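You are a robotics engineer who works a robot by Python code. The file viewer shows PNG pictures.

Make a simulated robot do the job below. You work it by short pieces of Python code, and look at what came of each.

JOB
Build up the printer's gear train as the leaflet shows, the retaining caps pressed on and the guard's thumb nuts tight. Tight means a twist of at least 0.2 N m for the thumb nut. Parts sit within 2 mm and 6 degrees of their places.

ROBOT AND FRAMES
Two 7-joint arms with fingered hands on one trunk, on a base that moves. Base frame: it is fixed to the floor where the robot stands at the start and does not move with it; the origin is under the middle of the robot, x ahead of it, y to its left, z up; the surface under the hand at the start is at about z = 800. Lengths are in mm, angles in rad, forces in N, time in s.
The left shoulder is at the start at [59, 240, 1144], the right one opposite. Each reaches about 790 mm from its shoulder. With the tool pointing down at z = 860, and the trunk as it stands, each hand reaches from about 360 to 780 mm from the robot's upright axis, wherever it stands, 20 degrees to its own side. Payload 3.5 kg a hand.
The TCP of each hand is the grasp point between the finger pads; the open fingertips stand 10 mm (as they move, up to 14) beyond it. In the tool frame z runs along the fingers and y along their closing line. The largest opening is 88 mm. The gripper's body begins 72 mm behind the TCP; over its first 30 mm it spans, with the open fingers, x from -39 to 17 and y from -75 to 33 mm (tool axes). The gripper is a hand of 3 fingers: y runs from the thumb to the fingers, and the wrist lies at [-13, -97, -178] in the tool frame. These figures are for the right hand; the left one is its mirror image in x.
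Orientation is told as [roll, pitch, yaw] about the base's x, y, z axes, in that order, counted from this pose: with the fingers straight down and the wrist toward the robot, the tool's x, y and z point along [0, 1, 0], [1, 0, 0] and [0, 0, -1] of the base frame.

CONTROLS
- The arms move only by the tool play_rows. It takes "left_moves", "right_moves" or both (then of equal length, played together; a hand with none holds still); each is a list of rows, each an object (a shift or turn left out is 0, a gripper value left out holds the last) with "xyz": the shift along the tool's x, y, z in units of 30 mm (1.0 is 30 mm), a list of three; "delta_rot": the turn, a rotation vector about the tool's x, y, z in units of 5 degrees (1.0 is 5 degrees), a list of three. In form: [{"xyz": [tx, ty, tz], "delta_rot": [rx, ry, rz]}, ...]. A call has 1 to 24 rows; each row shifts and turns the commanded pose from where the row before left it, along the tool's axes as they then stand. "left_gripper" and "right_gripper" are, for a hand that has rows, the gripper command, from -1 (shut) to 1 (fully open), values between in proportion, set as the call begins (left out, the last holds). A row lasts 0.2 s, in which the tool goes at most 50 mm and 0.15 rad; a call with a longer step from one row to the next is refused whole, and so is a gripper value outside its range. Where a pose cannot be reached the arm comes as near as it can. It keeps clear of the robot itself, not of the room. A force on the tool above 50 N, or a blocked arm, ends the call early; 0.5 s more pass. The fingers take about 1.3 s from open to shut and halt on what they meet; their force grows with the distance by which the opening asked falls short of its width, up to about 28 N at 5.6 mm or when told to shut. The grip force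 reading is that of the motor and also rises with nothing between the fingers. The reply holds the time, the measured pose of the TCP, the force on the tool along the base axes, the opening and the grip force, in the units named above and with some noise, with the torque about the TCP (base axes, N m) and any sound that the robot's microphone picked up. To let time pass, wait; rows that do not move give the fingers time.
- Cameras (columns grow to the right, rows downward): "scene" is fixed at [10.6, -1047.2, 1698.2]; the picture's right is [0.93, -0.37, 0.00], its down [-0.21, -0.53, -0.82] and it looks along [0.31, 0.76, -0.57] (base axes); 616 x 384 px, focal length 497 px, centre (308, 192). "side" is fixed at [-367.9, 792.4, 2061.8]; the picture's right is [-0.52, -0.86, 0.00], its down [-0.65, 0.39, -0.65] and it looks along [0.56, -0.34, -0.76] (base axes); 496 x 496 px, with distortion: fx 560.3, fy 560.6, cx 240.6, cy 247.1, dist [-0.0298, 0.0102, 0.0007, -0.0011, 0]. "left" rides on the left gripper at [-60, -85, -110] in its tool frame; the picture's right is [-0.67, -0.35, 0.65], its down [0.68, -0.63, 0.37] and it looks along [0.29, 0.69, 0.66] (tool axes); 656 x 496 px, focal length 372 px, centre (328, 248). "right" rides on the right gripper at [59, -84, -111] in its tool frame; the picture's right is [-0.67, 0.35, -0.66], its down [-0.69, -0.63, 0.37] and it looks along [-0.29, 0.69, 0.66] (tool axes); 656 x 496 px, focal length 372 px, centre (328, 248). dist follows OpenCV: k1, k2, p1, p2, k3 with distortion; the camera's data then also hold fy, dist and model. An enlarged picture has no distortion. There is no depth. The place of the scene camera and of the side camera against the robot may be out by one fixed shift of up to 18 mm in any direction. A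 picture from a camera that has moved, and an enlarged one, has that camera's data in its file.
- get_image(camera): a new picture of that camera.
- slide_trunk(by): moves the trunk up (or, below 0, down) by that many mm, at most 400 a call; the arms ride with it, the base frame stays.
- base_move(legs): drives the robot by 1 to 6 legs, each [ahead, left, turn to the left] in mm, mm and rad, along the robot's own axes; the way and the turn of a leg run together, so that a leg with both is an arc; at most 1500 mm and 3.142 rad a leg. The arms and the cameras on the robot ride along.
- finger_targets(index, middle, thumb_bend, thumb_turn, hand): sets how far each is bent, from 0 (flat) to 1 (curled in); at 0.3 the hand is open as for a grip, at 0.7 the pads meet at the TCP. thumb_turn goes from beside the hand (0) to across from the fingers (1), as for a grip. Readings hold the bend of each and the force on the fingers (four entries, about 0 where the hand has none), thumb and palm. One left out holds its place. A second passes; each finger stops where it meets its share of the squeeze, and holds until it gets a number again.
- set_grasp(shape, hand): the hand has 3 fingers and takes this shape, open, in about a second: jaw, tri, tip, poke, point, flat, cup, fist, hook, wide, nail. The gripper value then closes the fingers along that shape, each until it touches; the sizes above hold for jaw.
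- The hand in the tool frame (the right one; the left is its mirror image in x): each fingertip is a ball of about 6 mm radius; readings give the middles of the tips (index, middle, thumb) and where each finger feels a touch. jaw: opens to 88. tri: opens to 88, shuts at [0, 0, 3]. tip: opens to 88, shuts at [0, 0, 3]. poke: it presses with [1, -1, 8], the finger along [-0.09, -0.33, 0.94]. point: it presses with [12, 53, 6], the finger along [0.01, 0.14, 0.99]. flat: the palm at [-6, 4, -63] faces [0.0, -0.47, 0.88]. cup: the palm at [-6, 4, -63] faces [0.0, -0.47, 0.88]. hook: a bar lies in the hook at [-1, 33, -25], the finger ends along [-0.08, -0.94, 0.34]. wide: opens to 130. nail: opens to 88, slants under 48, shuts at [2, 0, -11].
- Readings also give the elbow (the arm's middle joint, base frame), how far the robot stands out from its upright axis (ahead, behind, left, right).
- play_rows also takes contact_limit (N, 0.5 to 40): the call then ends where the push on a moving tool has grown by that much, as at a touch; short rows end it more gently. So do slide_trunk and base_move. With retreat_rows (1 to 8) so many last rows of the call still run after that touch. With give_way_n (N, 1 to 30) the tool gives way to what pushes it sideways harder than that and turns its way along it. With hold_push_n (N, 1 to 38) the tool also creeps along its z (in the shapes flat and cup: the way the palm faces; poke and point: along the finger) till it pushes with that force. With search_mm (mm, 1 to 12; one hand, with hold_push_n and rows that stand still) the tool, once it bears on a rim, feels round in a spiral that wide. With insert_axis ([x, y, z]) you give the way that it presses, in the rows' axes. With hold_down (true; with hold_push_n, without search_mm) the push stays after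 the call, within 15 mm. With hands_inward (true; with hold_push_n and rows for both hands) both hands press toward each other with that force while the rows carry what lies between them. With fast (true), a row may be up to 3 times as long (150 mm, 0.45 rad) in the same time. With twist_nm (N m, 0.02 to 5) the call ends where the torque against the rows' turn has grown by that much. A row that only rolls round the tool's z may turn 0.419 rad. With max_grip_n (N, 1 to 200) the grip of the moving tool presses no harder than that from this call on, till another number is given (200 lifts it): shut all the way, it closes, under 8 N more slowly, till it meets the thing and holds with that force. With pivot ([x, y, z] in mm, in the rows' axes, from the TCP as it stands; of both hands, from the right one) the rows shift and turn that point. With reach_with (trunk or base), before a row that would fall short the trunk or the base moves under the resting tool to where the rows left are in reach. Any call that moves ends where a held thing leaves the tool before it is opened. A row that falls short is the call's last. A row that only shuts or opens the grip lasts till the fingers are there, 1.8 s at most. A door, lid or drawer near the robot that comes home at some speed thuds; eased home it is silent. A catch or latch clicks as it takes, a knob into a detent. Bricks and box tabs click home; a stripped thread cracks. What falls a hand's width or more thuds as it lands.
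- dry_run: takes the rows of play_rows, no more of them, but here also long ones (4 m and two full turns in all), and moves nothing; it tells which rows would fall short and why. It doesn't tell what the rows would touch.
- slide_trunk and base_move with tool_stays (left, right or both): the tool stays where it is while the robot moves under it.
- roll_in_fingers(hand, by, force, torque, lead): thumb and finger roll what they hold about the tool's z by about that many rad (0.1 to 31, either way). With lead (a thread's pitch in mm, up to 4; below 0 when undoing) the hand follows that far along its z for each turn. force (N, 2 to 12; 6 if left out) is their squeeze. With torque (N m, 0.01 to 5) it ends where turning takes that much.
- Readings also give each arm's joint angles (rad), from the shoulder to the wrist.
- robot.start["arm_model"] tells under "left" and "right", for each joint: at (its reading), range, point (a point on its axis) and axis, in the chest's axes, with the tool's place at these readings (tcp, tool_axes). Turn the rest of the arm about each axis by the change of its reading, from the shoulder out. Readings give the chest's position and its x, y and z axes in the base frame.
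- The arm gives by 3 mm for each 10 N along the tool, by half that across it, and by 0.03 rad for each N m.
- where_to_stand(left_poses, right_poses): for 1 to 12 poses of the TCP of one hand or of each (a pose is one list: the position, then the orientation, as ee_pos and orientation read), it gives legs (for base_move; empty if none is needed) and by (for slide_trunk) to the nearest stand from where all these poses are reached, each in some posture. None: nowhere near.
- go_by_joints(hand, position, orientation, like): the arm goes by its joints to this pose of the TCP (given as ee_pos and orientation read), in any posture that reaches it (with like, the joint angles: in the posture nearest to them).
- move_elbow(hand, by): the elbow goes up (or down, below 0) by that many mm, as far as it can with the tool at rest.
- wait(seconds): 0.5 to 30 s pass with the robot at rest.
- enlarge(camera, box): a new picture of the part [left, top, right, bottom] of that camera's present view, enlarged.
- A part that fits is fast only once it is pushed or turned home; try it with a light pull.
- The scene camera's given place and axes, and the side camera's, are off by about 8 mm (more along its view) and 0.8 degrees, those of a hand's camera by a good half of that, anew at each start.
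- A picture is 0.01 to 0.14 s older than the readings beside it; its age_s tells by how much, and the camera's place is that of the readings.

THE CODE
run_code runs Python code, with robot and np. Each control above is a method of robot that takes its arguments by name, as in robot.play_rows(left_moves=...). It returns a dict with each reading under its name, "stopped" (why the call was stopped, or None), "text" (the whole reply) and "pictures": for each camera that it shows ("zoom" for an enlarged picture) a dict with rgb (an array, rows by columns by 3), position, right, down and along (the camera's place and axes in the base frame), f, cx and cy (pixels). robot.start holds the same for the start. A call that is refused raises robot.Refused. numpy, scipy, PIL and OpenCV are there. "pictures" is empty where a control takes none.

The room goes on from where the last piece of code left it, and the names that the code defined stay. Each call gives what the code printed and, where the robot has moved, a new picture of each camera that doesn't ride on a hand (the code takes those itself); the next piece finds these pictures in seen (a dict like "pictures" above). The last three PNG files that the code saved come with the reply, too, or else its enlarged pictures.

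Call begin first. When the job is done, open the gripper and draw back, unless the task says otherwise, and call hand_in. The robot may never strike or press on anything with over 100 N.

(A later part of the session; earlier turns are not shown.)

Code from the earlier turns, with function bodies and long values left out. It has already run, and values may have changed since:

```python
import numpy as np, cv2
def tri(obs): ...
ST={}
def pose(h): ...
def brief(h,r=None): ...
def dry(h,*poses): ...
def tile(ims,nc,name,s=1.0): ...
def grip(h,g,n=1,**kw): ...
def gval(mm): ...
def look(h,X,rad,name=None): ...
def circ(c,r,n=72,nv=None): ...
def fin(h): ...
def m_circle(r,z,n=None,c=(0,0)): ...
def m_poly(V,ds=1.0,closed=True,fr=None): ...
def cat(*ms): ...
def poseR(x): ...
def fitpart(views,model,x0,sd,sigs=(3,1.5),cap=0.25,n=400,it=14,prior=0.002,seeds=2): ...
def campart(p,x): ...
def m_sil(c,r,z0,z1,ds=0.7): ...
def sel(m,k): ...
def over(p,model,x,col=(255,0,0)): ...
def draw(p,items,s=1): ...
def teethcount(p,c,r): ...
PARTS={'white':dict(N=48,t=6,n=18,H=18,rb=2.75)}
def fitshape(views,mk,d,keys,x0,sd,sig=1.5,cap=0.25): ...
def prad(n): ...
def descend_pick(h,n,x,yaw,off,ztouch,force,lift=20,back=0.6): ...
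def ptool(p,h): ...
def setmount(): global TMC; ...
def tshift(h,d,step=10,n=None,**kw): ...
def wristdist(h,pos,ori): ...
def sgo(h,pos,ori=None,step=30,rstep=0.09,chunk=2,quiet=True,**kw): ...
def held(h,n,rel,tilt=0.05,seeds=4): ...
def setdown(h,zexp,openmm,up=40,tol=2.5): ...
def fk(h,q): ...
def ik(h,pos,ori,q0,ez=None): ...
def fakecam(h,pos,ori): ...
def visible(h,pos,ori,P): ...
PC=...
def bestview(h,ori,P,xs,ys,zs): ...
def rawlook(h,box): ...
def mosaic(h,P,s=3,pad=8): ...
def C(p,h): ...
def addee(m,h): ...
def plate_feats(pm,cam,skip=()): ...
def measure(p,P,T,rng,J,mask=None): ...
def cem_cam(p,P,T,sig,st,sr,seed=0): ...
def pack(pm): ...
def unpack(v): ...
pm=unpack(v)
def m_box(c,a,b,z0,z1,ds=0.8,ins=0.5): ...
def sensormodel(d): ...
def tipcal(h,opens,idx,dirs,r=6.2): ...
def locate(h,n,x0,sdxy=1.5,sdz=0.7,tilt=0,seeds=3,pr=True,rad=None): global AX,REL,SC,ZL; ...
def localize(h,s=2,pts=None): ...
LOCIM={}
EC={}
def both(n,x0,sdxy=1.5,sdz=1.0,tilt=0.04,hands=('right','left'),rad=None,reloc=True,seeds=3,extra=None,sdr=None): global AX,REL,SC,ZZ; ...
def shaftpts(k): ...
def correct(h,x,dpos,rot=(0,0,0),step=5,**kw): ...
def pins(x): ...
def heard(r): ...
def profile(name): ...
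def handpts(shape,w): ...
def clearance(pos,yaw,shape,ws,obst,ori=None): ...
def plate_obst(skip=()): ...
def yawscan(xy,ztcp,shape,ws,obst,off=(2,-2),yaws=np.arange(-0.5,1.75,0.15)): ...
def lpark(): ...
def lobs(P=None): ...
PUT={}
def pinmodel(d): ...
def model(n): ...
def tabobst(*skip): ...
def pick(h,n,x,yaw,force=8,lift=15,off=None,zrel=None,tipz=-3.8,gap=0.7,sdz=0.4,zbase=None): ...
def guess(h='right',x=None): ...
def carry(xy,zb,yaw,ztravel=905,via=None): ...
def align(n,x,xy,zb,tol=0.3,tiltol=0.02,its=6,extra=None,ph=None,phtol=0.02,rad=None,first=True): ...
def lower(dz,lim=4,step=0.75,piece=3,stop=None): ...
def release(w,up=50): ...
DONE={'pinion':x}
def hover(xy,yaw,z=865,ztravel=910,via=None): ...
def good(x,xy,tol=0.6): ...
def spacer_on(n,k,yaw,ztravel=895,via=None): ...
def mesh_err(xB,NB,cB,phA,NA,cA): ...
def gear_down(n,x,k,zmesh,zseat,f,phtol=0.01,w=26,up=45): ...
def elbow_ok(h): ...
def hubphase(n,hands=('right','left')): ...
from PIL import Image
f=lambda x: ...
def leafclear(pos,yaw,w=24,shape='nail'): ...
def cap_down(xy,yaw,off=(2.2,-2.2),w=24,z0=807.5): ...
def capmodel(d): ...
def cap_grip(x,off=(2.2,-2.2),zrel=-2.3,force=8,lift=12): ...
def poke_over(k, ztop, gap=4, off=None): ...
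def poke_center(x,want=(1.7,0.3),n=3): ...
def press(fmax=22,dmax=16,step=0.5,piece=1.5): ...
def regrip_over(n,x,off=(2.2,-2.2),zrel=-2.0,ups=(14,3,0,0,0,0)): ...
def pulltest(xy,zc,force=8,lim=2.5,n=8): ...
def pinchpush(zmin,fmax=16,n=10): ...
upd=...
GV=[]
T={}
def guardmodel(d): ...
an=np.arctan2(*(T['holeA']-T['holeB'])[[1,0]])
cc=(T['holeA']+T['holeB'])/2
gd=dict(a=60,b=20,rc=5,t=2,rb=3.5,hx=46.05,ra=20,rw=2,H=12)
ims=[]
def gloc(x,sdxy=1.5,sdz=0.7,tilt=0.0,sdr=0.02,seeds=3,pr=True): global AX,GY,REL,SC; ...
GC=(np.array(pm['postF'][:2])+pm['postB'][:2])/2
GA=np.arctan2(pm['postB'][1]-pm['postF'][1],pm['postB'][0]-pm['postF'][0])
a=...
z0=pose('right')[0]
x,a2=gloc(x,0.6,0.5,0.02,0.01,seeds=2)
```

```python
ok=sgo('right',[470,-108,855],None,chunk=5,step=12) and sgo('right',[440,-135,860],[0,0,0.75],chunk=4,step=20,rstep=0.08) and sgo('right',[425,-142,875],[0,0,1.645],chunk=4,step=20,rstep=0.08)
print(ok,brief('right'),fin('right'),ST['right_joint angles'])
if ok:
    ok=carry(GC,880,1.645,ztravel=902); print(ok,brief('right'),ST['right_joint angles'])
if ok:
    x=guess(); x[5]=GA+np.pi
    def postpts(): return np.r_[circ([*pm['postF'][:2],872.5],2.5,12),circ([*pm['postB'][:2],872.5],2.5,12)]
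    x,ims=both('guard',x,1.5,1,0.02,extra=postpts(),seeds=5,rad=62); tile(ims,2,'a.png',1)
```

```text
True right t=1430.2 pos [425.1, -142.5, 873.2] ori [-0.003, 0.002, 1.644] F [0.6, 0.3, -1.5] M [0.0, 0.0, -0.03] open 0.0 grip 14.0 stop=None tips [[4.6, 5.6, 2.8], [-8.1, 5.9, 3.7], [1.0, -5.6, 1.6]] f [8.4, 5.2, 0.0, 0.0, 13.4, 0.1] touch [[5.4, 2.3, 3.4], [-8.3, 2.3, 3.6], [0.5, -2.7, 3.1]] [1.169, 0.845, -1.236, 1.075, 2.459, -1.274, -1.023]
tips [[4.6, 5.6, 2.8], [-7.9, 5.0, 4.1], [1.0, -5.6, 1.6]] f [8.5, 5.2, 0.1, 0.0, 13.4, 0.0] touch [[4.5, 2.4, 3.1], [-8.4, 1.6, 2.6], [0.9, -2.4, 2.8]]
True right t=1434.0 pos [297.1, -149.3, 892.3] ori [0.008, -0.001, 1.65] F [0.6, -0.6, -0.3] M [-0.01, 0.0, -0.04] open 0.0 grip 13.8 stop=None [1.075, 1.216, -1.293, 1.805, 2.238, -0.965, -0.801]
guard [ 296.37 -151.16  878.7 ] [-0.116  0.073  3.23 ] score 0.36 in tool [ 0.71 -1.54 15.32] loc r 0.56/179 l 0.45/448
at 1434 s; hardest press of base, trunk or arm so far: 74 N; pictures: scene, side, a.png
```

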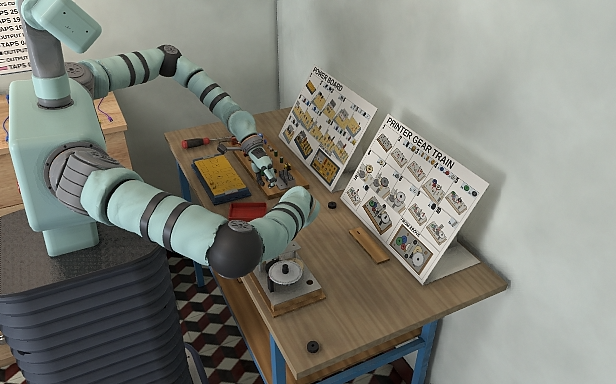

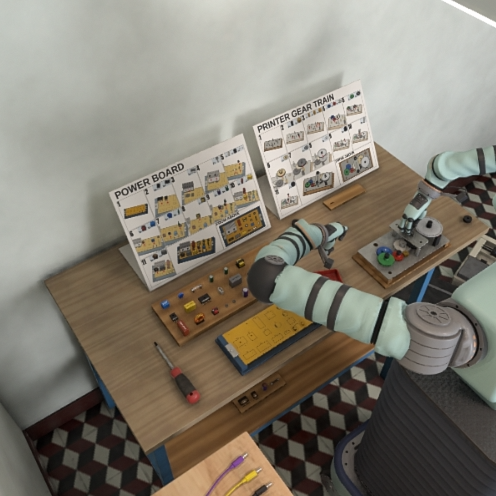

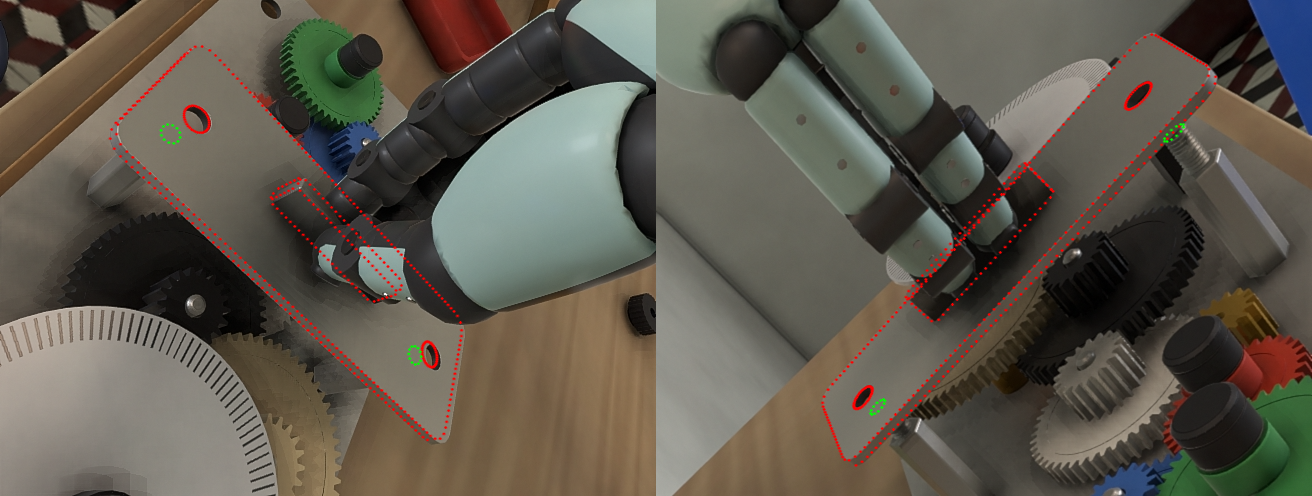

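```python
if '_pf0' not in globals(): _pf0=plate_feats
def part_feats(n,x,cam):
    P,T=model(n)({'position':cam},x); R=poseR(x)[0]; return P@R.T+x[:3],T@R.T
def plate_feats(pm,cam,skip=()):
    cam=np.array(cam,float); o=[_pf0(pm,cam,skip)]
    for k in ('capG','capR','capE'): o.append(part_feats('cap',DONE[k],cam))
    e=DONE['enc']; o.append(m_circle(40,e[2]+1.5,160,e[:2]))
    return cat(*o)
print(PC)
x0=x.copy()
x,ims=both('guard',x0,1.0,1,0.03,extra=postpts(),seeds=6,rad=62)
for i,h in enumerate(('right','left')):
    xs,s=fitpart([ZZ[i]],model('guard'),x,[0.7,0.7,0.7,0.03,0.02,0.01],seeds=5,sigs=(4,2,1.2),it=10); print(h,xs.round(3),round(s,2),EC[h].round(4))
tile(ims,2,'a.png',1); tile([draw(LOCIM[h][0],[(LOCIM[h][1],(255,0,0))]) for h in ('right',)],1,'b.png',1.5)
```

```text
[[ 352.  -15.  826.]
 [ 368. -265.  826.]
 [ 240. -273.  826.]
 [ 224.  -23.  826.]
 [ 300. -150.  826.]
 [ 275.  -50.  860.]
 [ 288. -220.  880.]]
guard [ 296.46 -151.15  878.84] [-0.128  0.073  3.231] score 0.50 in tool [ 0.54 -2.91 13.53] loc r 0.61/481 l 0.40/830
right [ 296.554 -150.996  878.823   -0.118    0.074    3.231] 0.43 [ 0.002   0.0013 -0.0024 -0.7147 -0.2124 -0.0633]
left [ 296.428 -151.142  878.851   -0.131    0.077    3.222] 0.58 [ 0.0007  0.0004  0.0022  0.6992 -0.2693  1.4844]
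at 1434 s; hardest press of base, trunk or arm so far: 74 N; pictures: a.png, b.png
```

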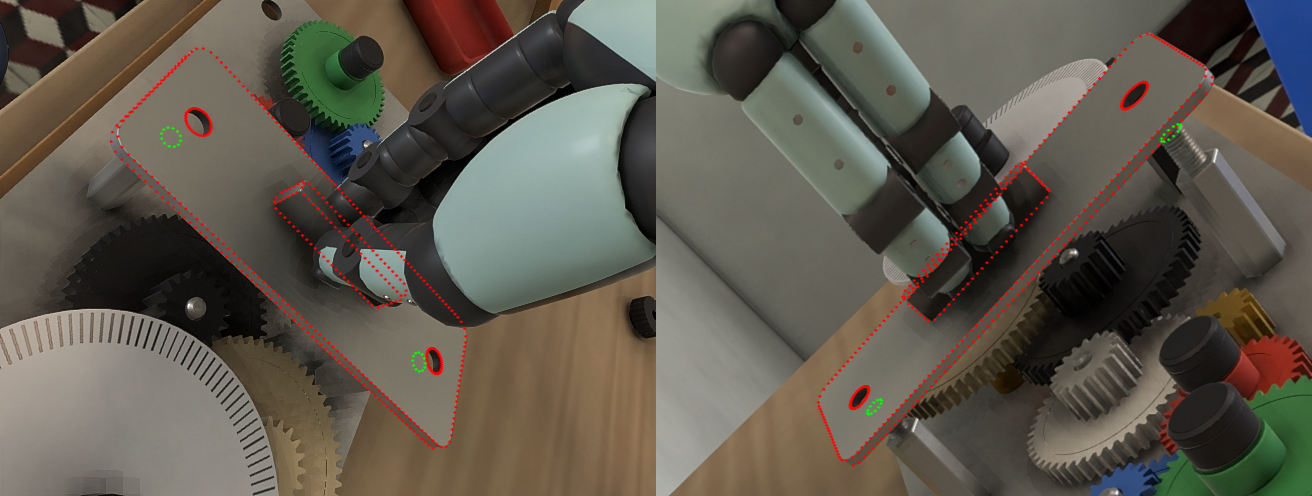

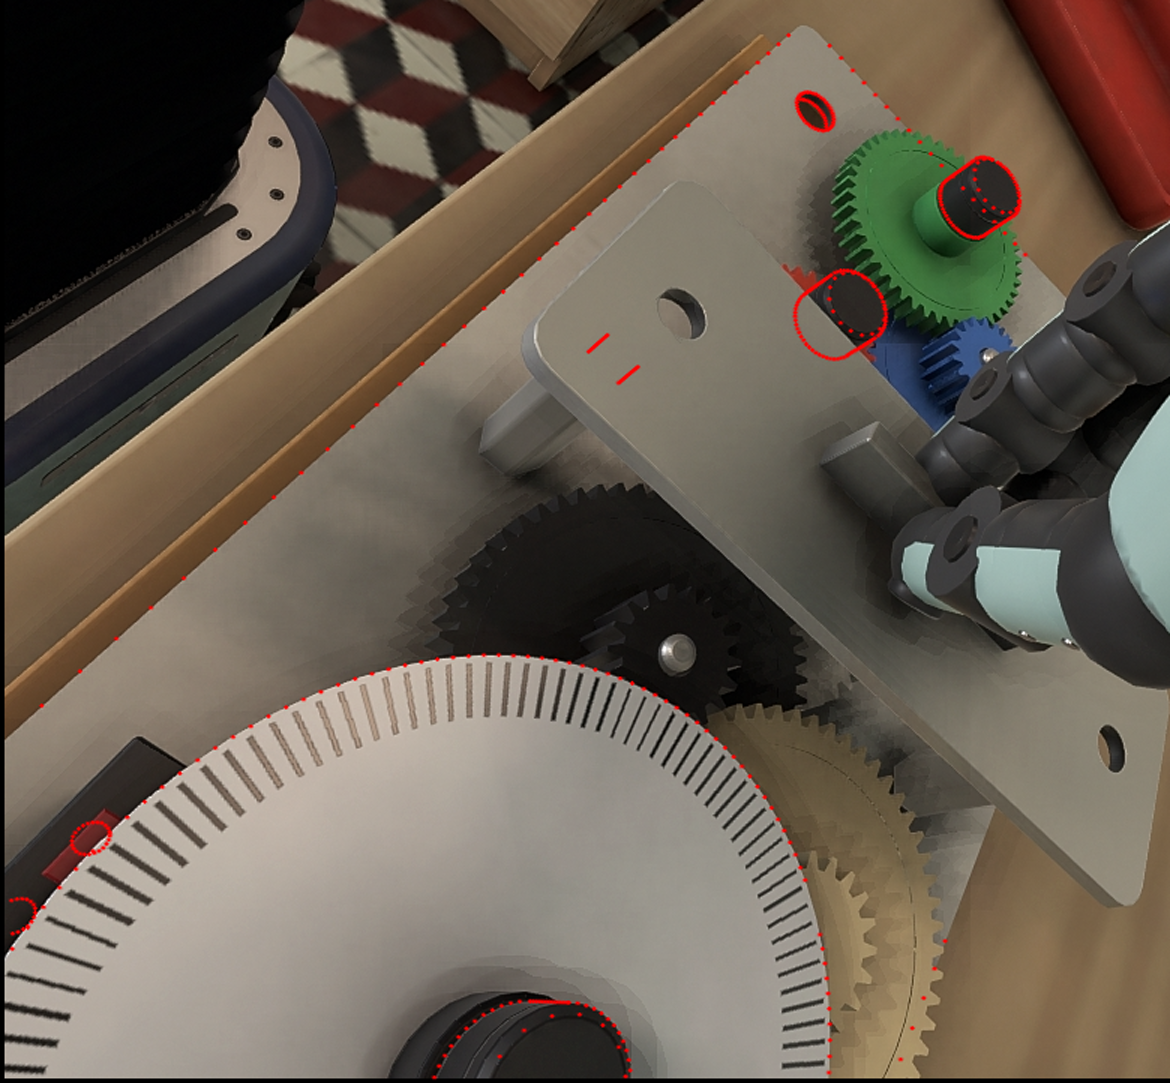

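```python
fy=lambda x: (GA+np.pi-x[5])
x,ims=align('guard',x,GC,875,tol=0.3,tiltol=0.012,its=7,extra=postpts(),ph=fy,phtol=0.006,rad=62,first=False); print(fy(x),fin('right'),brief('right')); tile(ims,2,'a.png',1)
```

```text
guard [ 296.05 -151.71  874.41] [-0.001 -0.001  3.084] score 0.52 in tool [ 1.06 -3.23 13.39] loc r 0.56/451 l 0.42/830
guard [ 294.85 -150.59  874.13] [ 0.003 -0.012  3.154] score 0.07 in tool [ 2.3  -3.51 14.38] loc r 0.64/462 l 0.39/830
guard [ 296.45 -150.68  875.49] [0.002 0.013 3.492] score 0.50 in tool [ 0.04 -3.44 13.55] loc r 0.61/463 l 0.41/830
guard [ 296.01 -150.79  874.59] [ 0.007 -0.002  3.143] score 0.51 in tool [ 0.88 -3.81 13.49] loc r 0.56/436 l 0.40/831
guard [ 295.61 -150.47  874.87] [ 0.009 -0.006  3.194] score 0.51 in tool [ 0.81 -3.5  13.86] loc r 0.56/444 l 0.42/830
guard [ 295.66 -149.71  875.  ] [-0.003 -0.007  3.196] score 0.51 in tool [ 0.94 -3.4  13.91] loc r 0.57/438 l 0.41/830
guard [ 295.21 -150.57  875.16] [-0.001 -0.002  3.233] score 0.51 in tool [ 1.   -3.47 13.9 ] loc r 0.58/439 l 0.42/830
left over [-0.21  0.11  0.16] [-0.001 -0.002]
-0.017243495490640637 tips [[8.3, 4.5, 3.3], [-8.6, 5.0, 3.6], [1.7, -7.2, 1.5]] f [8.9, 4.7, 0.0, 0.0, 13.7, 0.1] touch [[8.7, 1.4, 3.1], [-8.7, 0.6, 3.5], [1.5, -2.9, 2.9]] right t=1441.3 pos [294.0, -148.9, 890.1] ori [-0.082, -0.119, 1.675] F [-0.1, 0.6, -0.5] M [0.0, 0.03, 0.03] open 0.0 grip 13.6 stop=None
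at 1441 s; hardest press of base, trunk or arm so far: 74 N; pictures: scene, side, a.png
```

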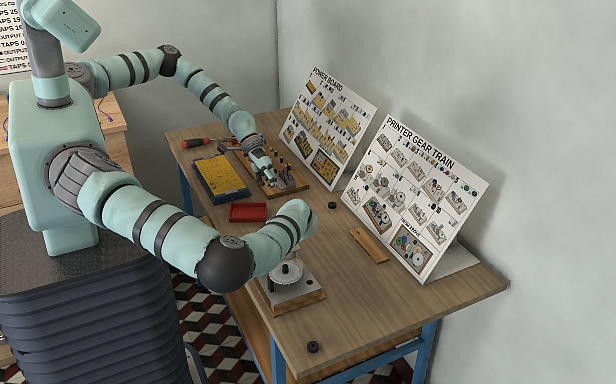

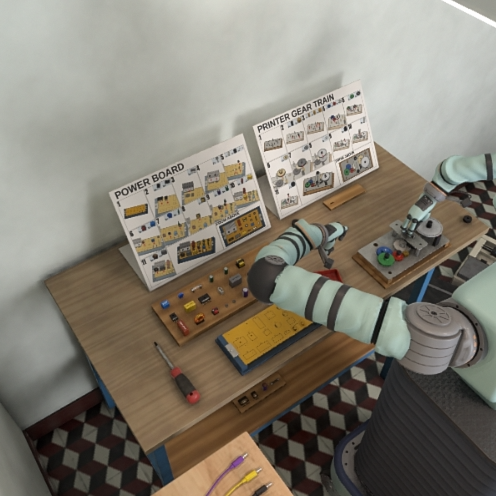

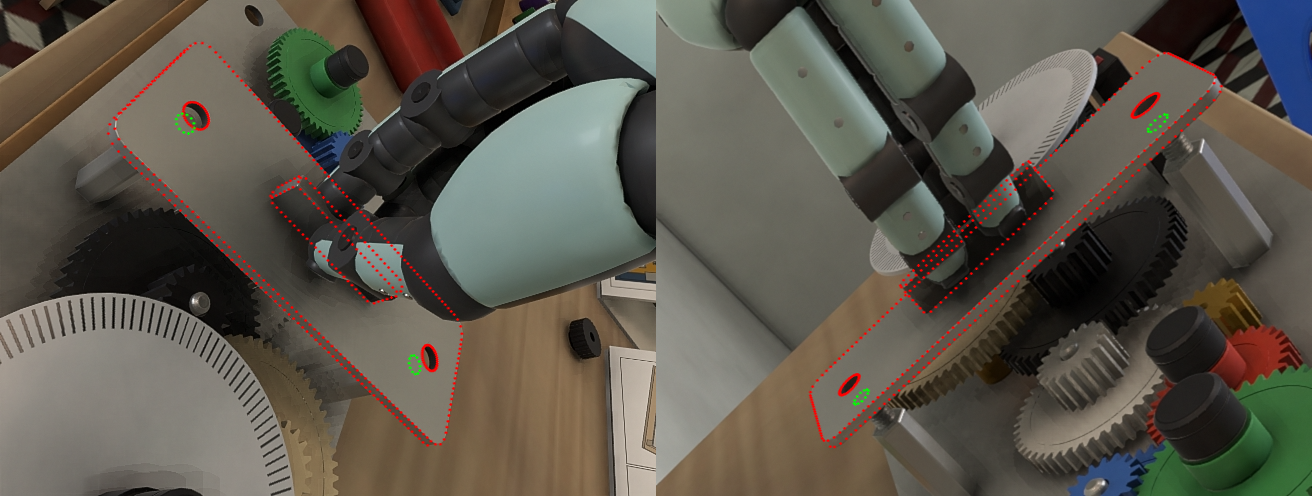

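```python
def holes_err(x):
    R=poseR(x)[0]; a=x[:3]+R@[46.05,0,0]; b=x[:3]-R@[46.05,0,0]
    return (a[:2]-pm['postF'][:2]).round(2),(b[:2]-pm['postB'][:2]).round(2),a[2].round(1),b[2].round(1)
for i in range(7):
    upd(robot.wait(seconds=0.5)); x,ims=both('guard',x,0.5,0.5,0.01,extra=postpts(),seeds=3,rad=62,sdr=0.015); e=holes_err(x); print(e,ST['right_orientation'])
    if max(np.hypot(*e[0]),np.hypot(*e[1]))<0.5: break
    d=np.r_[GC,874.3]-x[:3]
    x=correct('right',x,d*[0.55,0.55,0.7],[0,0,fy(x)*0.6],contact_limit=4)
tile(ims,2,'a.png',1)
```

```text
guard [ 294.99 -150.97  875.24] [0.005 0.01  3.251] score 0.51 in tool [ 1.23 -3.57 13.75] loc r 0.59/442 l 0.43/830
(array([-0.29, -1.89]), array([-0.59,  1.32]), np.float64(875.7), np.float64(874.8)) [-0.079, -0.12, 1.674]
guard [ 294.65 -151.23  874.31] [0.011 0.013 3.209] score 0.52 in tool [ 1.75 -3.6  13.74] loc r 0.57/454 l 0.42/830
(array([-0.79, -0.24]), array([-0.76, -0.88]), np.float64(874.9), np.float64(873.7)) [-0.081, -0.119, 1.655]
guard [ 294.56 -151.21  874.31] [0.014 0.012 3.202] score 0.52 in tool [ 1.84 -3.61 13.78] loc r 0.57/454 l 0.42/830
(array([-0.9 ,  0.09]), array([-0.82, -1.15]), np.float64(874.8), np.float64(873.8)) [-0.081, -0.119, 1.655]
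guard [ 295.2  -150.87  874.32] [0.014 0.01  3.219] score 0.52 in tool [ 1.68 -3.65 13.82] loc r 0.57/453 l 0.41/830
(array([-0.21, -0.34]), array([-0.24, -0.04]), np.float64(874.7), np.float64(873.9)) [-0.081, -0.121, 1.664]
at 1445 s; hardest press of base, trunk or arm so far: 74 N; pictures: scene, side, a.png
```

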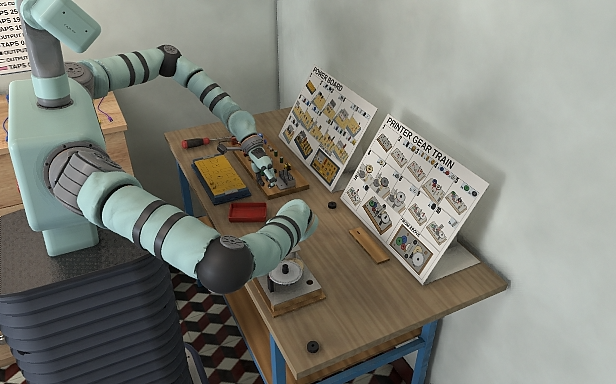

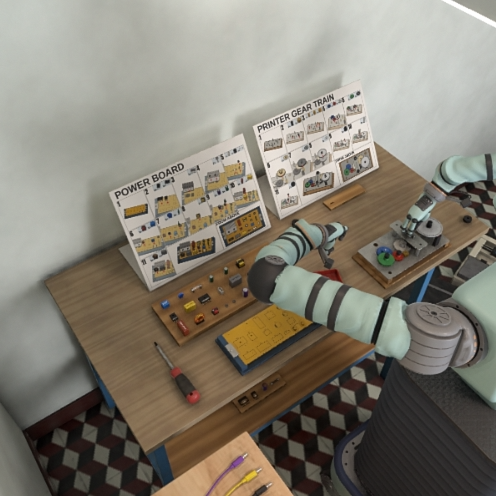

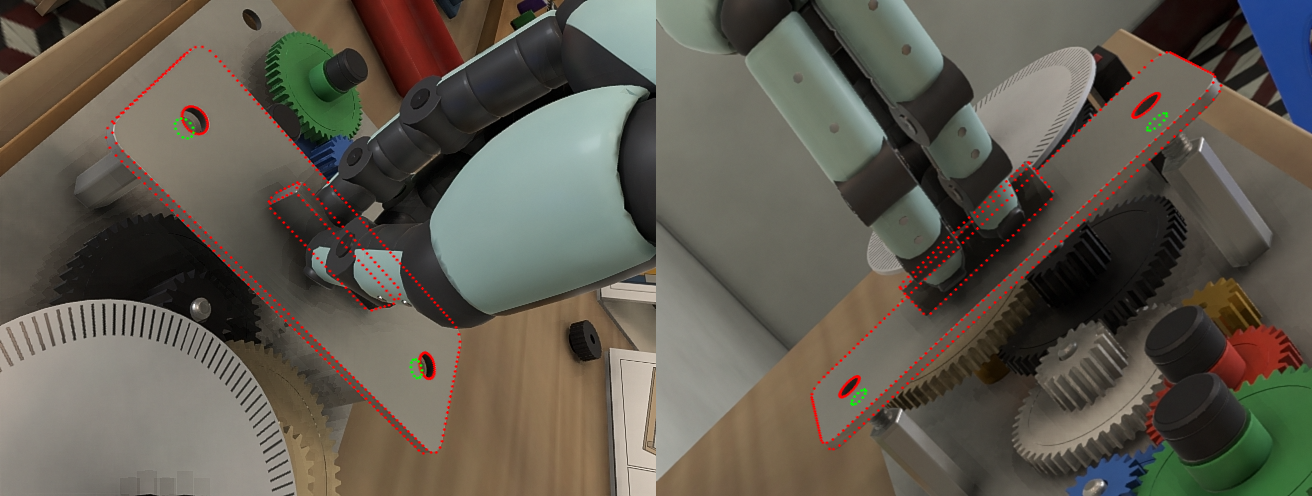

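```python
dz=lower(5,lim=3,step=0.75,piece=5); x[2]-=dz
x,ims=both('guard',x,0.7,1.2,0.03,extra=postpts(),seeds=6,rad=62,sdr=0.02); print(holes_err(x),fin('right')); tile(ims,2,'a.png',1)
```

```text
cmd 5.0 z 884.9 F [0.3, -0.8, -1.3] [] 
guard [ 295.71 -151.31  869.72] [0.018 0.01  3.211] score 0.46 in tool [ 1.48 -3.64 13.8 ] loc r 0.59/452 l 0.39/830
(array([ 0.27, -0.42]), array([ 0.3 , -0.84]), np.float64(870.1), np.float64(869.3)) tips [[6.1, 3.8, 3.3], [-8.9, 5.5, 3.2], [2.6, -7.3, 1.3]] f [8.6, 4.4, 0.0, 0.0, 13.0, 0.0] touch [[5.6, 1.7, 2.6], [-8.6, 0.4, 3.5], [2.0, -2.1, 2.8]]
at 1447 s; hardest press of base, trunk or arm so far: 74 N; pictures: scene, side, a.png
```

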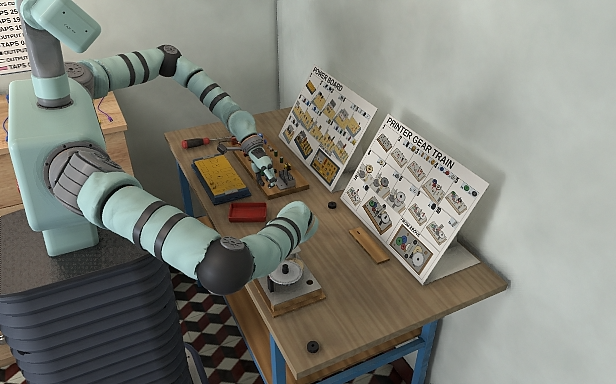

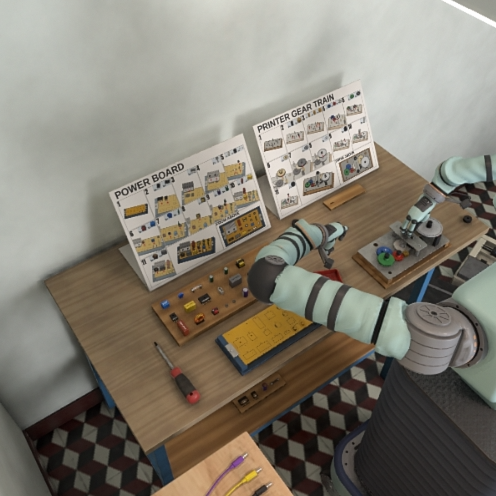

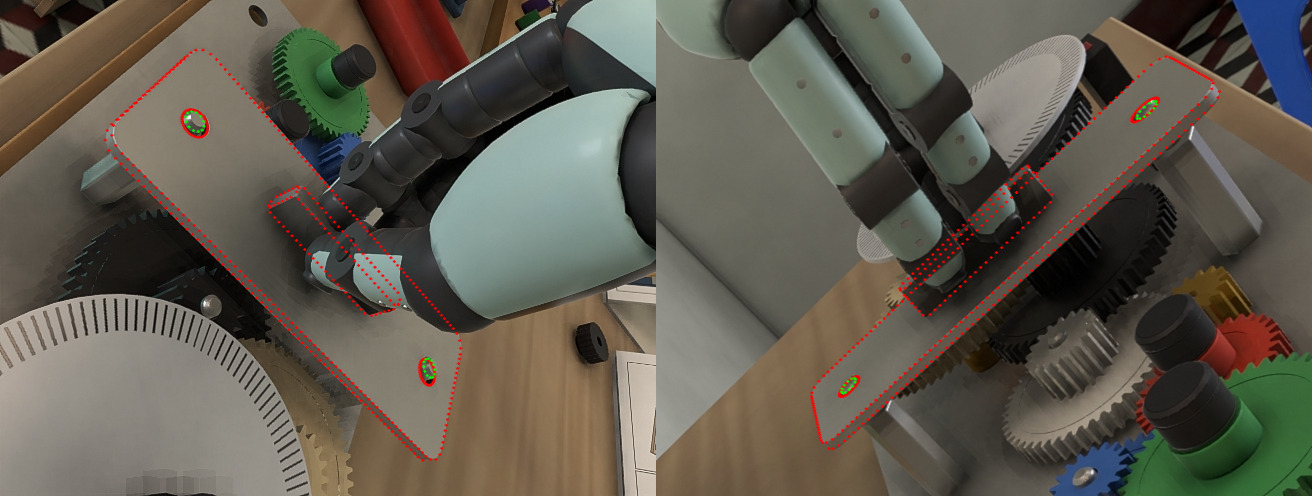

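```python
tshift('right',[-0.2,0.4,-0.5],step=0.5)
dz=lower(11,lim=3.5,step=0.75,piece=3); x[2]-=dz+0.5
x,ims=both('guard',x,0.7,1.5,0.03,extra=postpts(),seeds=6,rad=62,sdr=0.02); print(holes_err(x),fin('right')); tile(ims,2,'a.png',1)
```

```text
cmd 3.0 z 880.2 F [0.5, -0.6, -1.8] [] 
  cmd 6.0 z 877.1 F [0.8, -0.5, -0.3] [] 
  cmd 9.0 z 877.0 F [0.5, -0.6, 1.3] [] STOP
guard [ 295.54 -150.89  862.48] [0.021 0.002 3.199] score 0.42 in tool [ 0.62 -3.48 13.78] loc r 0.64/451 l 0.39/830
(array([0.06, 0.54]), array([ 0.16, -0.97]), np.float64(862.5), np.float64(862.4)) tips [[3.1, 4.1, 2.2], [-9.5, 5.7, 3.3], [0.2, -7.2, 1.9]] f [8.4, 5.4, 0.1, 0.1, 13.8, 0.1] touch [[3.0, 1.0, 3.0], [-8.6, 0.3, 3.4], [0.2, -3.3, 2.1]]
at 1451 s; hardest press of base, trunk or arm so far: 74 N; pictures: scene, side, a.png
```

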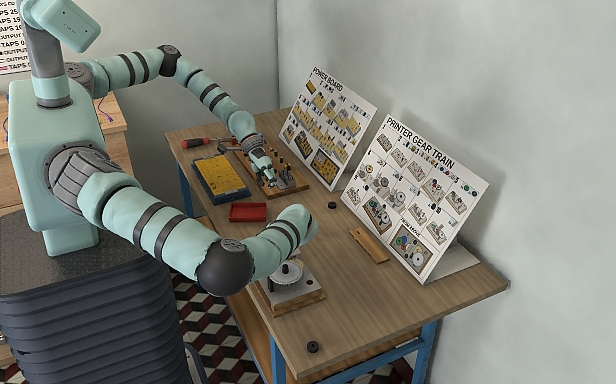

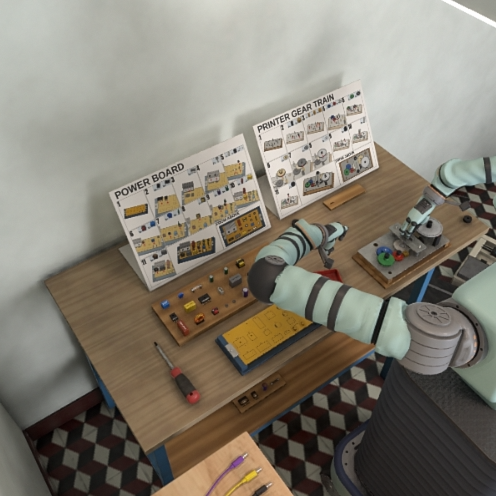

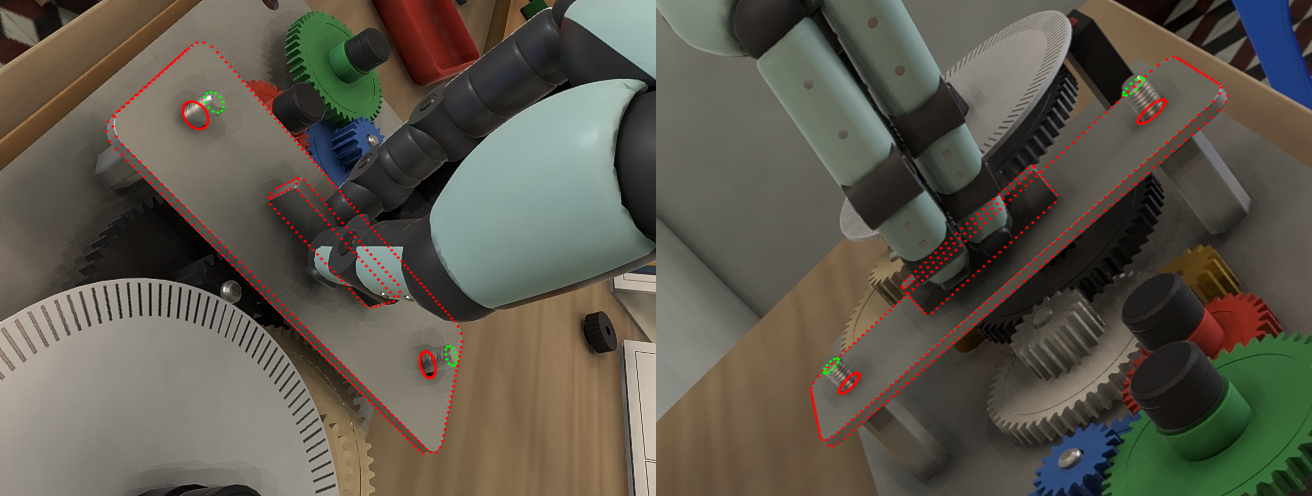

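```python
print(release(18,40))
x,ims=both('guard',[*GC,862.3,0,0,GA+np.pi],0.5,0.6,0.015,extra=postpts(),seeds=6,rad=62,sdr=0.01); print(holes_err(x)); DONE['guard']=x
zf=look('left',[*pm['postF'][:2],868],10); zb=look('right',[*pm['postF'][:2],868],10)
tile(ims+[np.asarray(zf['rgb']),np.asarray(zb['rgb'])],2,'a.png',0.9)
```

```text
finger touches tips [[5.5, 14.6, 2.3], [-9.1, 14.9, 3.8], [0.3, -17.0, 2.9]] f [0.0, 0.0, 0.1, 0.0, 2.3, 0.1] touch [None, None, [-1.6, -20.6, 9.6]]
True
guard [ 295.36 -150.18  862.42] [-0.012 -0.001  3.216] score 0.52 in tool [ 4.18 -7.96 53.08] loc r 0.75/436 l 0.44/830
(array([-0.07,  0.51]), array([-0.07,  0.5 ]), np.float64(862.4), np.float64(862.4))
at 1456 s; hardest press of base, trunk or arm so far: 74 N; pictures: scene, side, a.png
```

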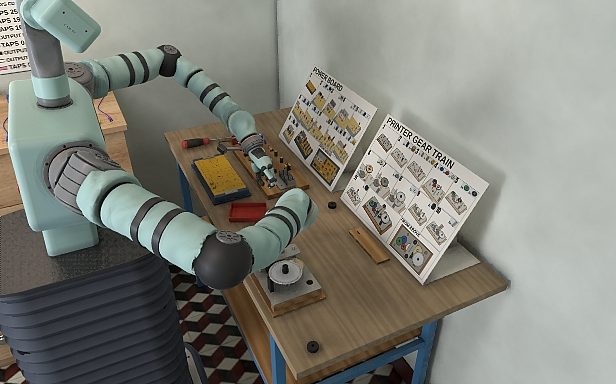

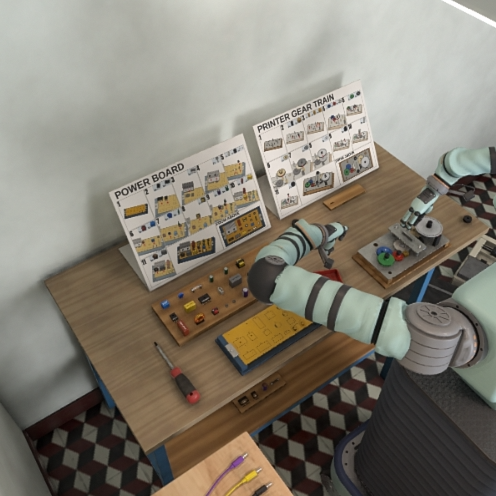

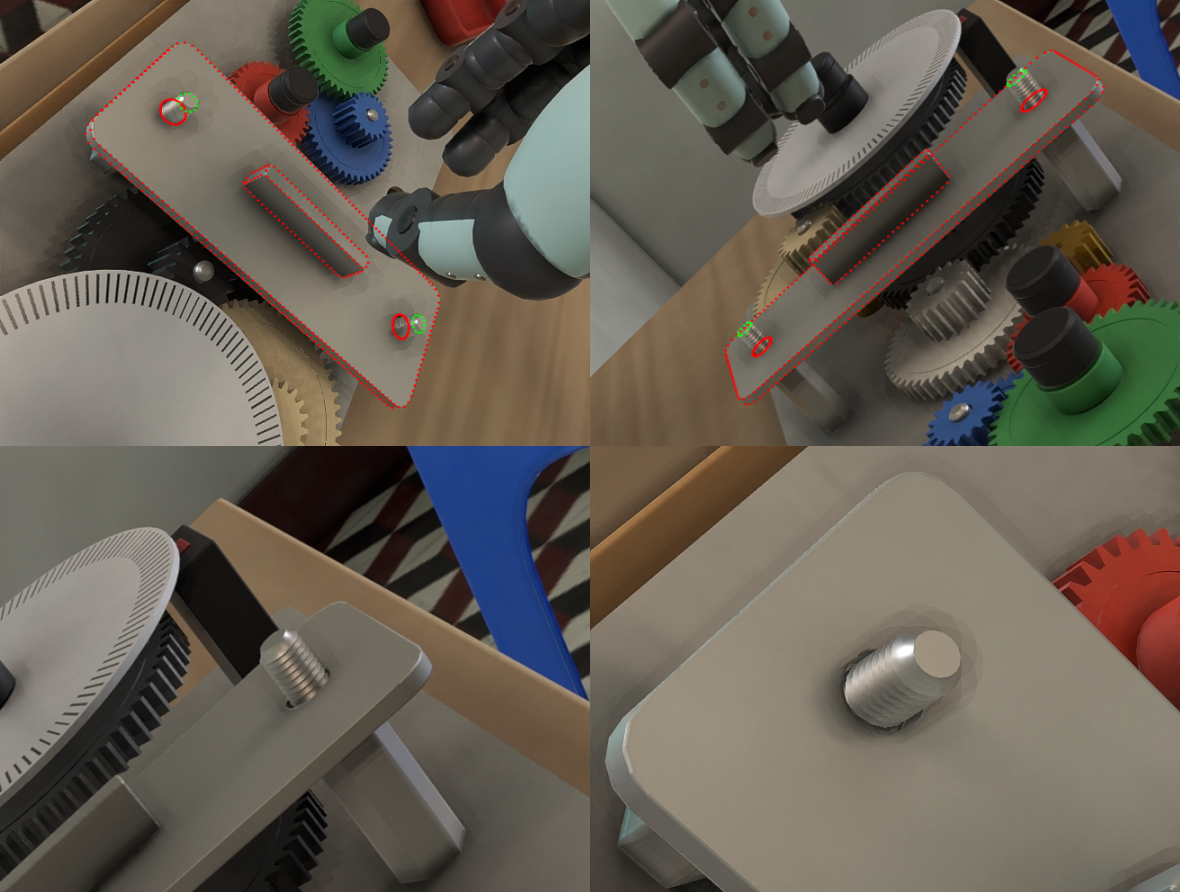

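```python
PUT['guardrib']=(*GC,20,875)
p=pose('right')[0]; print(sgo('right',[p[0],p[1],925],[0,0,1.2],chunk=4))
upd(robot.set_grasp(shape='nail',hand='right')); grip('right',gval(40),4)
ok=hover([300,-395],0.7,z=850,ztravel=925); print(ok,brief('right'),ST['right_joint angles'],ST['right_elbow'])
NV=[look('right',[286,-403,806],24)]
print(sgo('right',[330,-440,845],[0,0,0.0],chunk=4)); NV.append(look('right',[286,-403,806],24))
print(sgo('right',[325,-400,822],[0,0,0.2],chunk=4)); NV.append(look('right',[286,-403,806],24))
NV.append(look('left',[548,62,806],24))
tile([np.asarray(v['rgb']) for v in NV],2,'a.png',1)
```

```text
True
True right t=1468.5 pos [299.3, -393.0, 849.3] ori [0.004, -0.001, 0.693] F [-0.4, 0.0, 1.0] M [0.02, -0.05, 0.03] open 40.7 grip 0.1 stop=None [0.707, 1.639, -1.292, 1.703, 2.449, -0.387, -0.935] [13.2, -503.7, 1215.1]
True
True
at 1473 s; hardest press of base, trunk or arm so far: 74 N; pictures: scene, side, a.png
```

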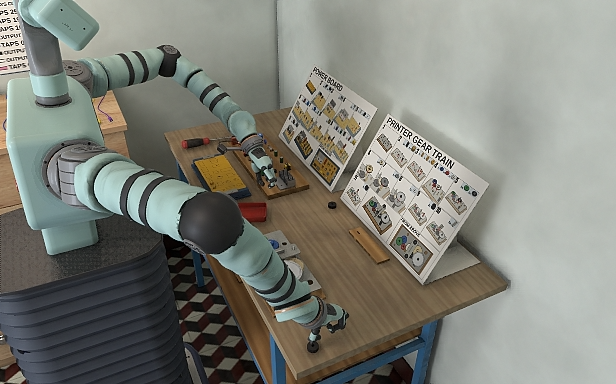

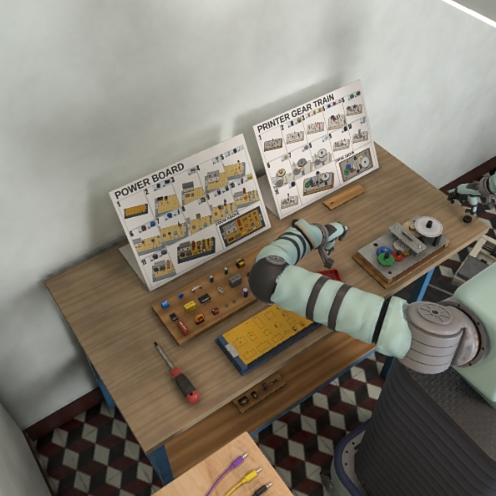

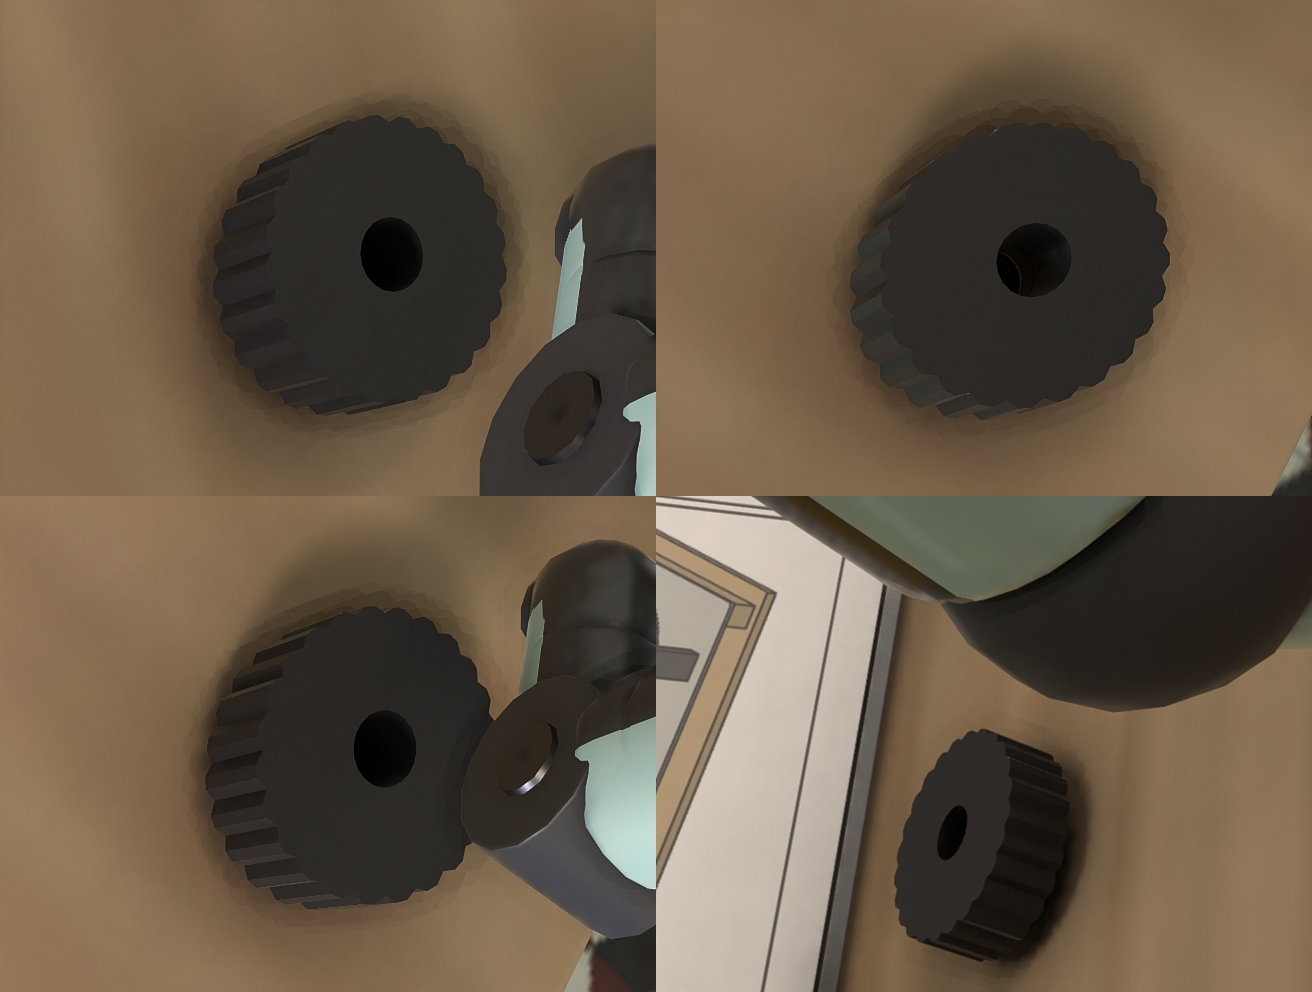

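```python
X,res=tri([(NV[0],391,254),(NV[1],377,260),(NV[2],384,252)]); print(X,res)
for r in (12,12.5,13,13.5): print(r,teethcount(NV[1],X,r))
open('h14.py','a').write('''
def nutmodel(d):
    def f(p,x):
        c=campart(p,x); r,H,z0=d['r'],d['H'],d['z0']
        b=m_circle(r,z0); b=sel(b,(b[0][:,:2]*(c[:2]-b[0][:,:2])).sum(1)>0)
        t=m_circle(r,H); far=(t[0][:,:2]*(c[:2]-t[0][:,:2])).sum(1)<0
        return cat(b,sel(t,far|(np.arange(len(far))%4==0)),m_circle(d['rb'],H,48),m_sil(c,r+0.1,z0,H))
    return f
''')
exec(open('h14.py').read())
d=dict(r=13,H=X[2]-800,z0=3,rb=3.3); x=np.array([X[0],X[1],800,0,0,0])
for sig in (5,3): x,d,s=fitshape(NV[:3],nutmodel,d,['r','H','z0','rb'],x,[.7,.7,0,0,0,0],sig=sig); print(x.round(2),d,s)
ims=[]
for v in NV[:3]:
    xx,dd,s=fitshape([v],nutmodel,d,['z0','rb'],x,[.7,.7,.7,0,0,0],sig=2.5); print(xx.round(2),dd,s); ims.append(over(v,nutmodel(dd),xx))
tile(ims,3,'a.png',0.7)
```

```text
[ 285.39909483 -404.85772533  815.272811  ] [0.67, 0.87, 0.82]
12 (np.int64(24), np.float64(-0.05949432651201884))
12.5 (np.int64(21), np.float64(0.009248864083063035))
13 (np.int64(25), np.float64(-0.11975993156433105))
13.5 (np.int64(23), np.float64(0.05636110513106636))
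[ 285.32 -404.79  800.      0.      0.      0.  ] {'r': 13.24, 'H': 15.22, 'z0': 5.49, 'rb': 3.22} 0.6780496318599992
[ 285.09 -404.64  800.      0.      0.      0.  ] {'r': 13.37, 'H': 15.65, 'z0': 6.2, 'rb': 2.91} 0.4952073369218984
[ 289.39 -404.95  794.67    0.      0.      0.  ] {'r': 13.37, 'H': 15.65, 'z0': 5.44, 'rb': 3.48} 0.7298479187599587
[ 286.89 -406.42  793.34    0.      0.      0.  ] {'r': 13.37, 'H': 15.65, 'z0': 5.25, 'rb': 3.53} 0.6369659111789691
[ 288.44 -406.15  793.42    0.      0.      0.  ] {'r': 13.37, 'H': 15.65, 'z0': 5.36, 'rb': 3.47} 0.6890755690123277
at 1473 s; hardest press of base, trunk or arm so far: 74 N; pictures: a.png
```

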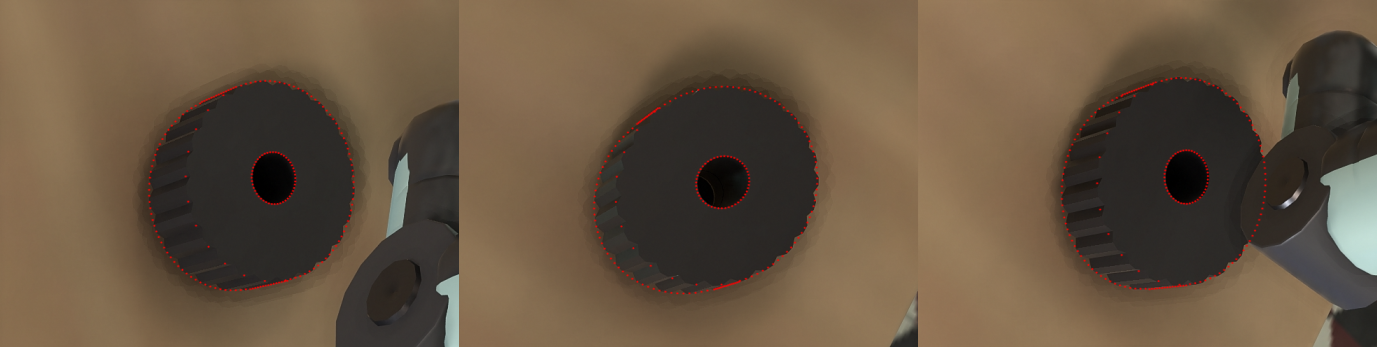

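```python
PARTS['nut']=dict(r=12.78,H=15,z0=5,rb=3.35,mk=nutmodel)
p=pose('right')[0]; print(sgo('right',[p[0],p[1],855],None,chunk=4), sgo('right',[286,-405,855],[0,0,0.6],chunk=4))
upd(robot.set_grasp(shape='tri',hand='right')); grip('right',gval(40),8); print(fin('right'),ST['right_joint angles'])
x,a=locate('right','nut',[285.3,-404.8,800],1.5,1.0,seeds=4); ims=[a]
for up in (20,6,0,0,0):
    e=REL-[0,0.2,13.2+up]
    if up==0 and np.abs(e).max()<0.7: break
    r=tshift('right',pose('right')[1]@e*(0.7 if np.abs(e).max()<1.3 else 1),step=4,contact_limit=3)
    if r['stopped']: print('touch',brief('right'),fin('right')); break
    x,a=locate('right','nut',x,1,0.7,seeds=3)
tile(ims+[a],2,'a.png',0.9); print(brief('right'))
```

```text
True True
tips [[6.7, 26.2, 3.2], [-6.3, 25.8, 3.3], [0.0, -27.2, 2.9]] f [0.1, 0.0, 0.0, 0.0, 0.0, 0.0] touch None [0.768, 1.681, -1.429, 1.745, 2.515, -0.271, -0.993]
nut [ 284.04 -405.25  801.5 ] [0. 0. 0.] score 0.55 in tool [ 0.36 -0.44 51.81] [0.001 0.003]
nut [ 284.42 -404.33  800.3 ] [0. 0. 0.] score 0.53 in tool [-0.24  0.29 33.32] [0.002 0.002]
nut [ 285.75 -404.58  801.01] [0. 0. 0.] score 0.61 in tool [ 0.54  0.43 19.44] [0.001 0.003]
nut [ 285.97 -405.27  801.05] [0. 0. 0.] score 0.59 in tool [-0.73  0.46 12.93] [0.003 0.001]
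nut [ 286.01 -405.16  801.08] [0. 0. 0.] score 0.59 in tool [-0.59  0.41 13.16] [0.002 0.001]
right t=1483.5 pos [283.7, -403.2, 813.9] ori [0.0, -0.001, 0.6] F [-1.1, -0.4, -0.7] M [-0.04, 0.0, -0.01] open 40.8 grip 0.0 stop=None
at 1484 s; hardest press of base, trunk or arm so far: 74 N; pictures: scene, side, a.png
```

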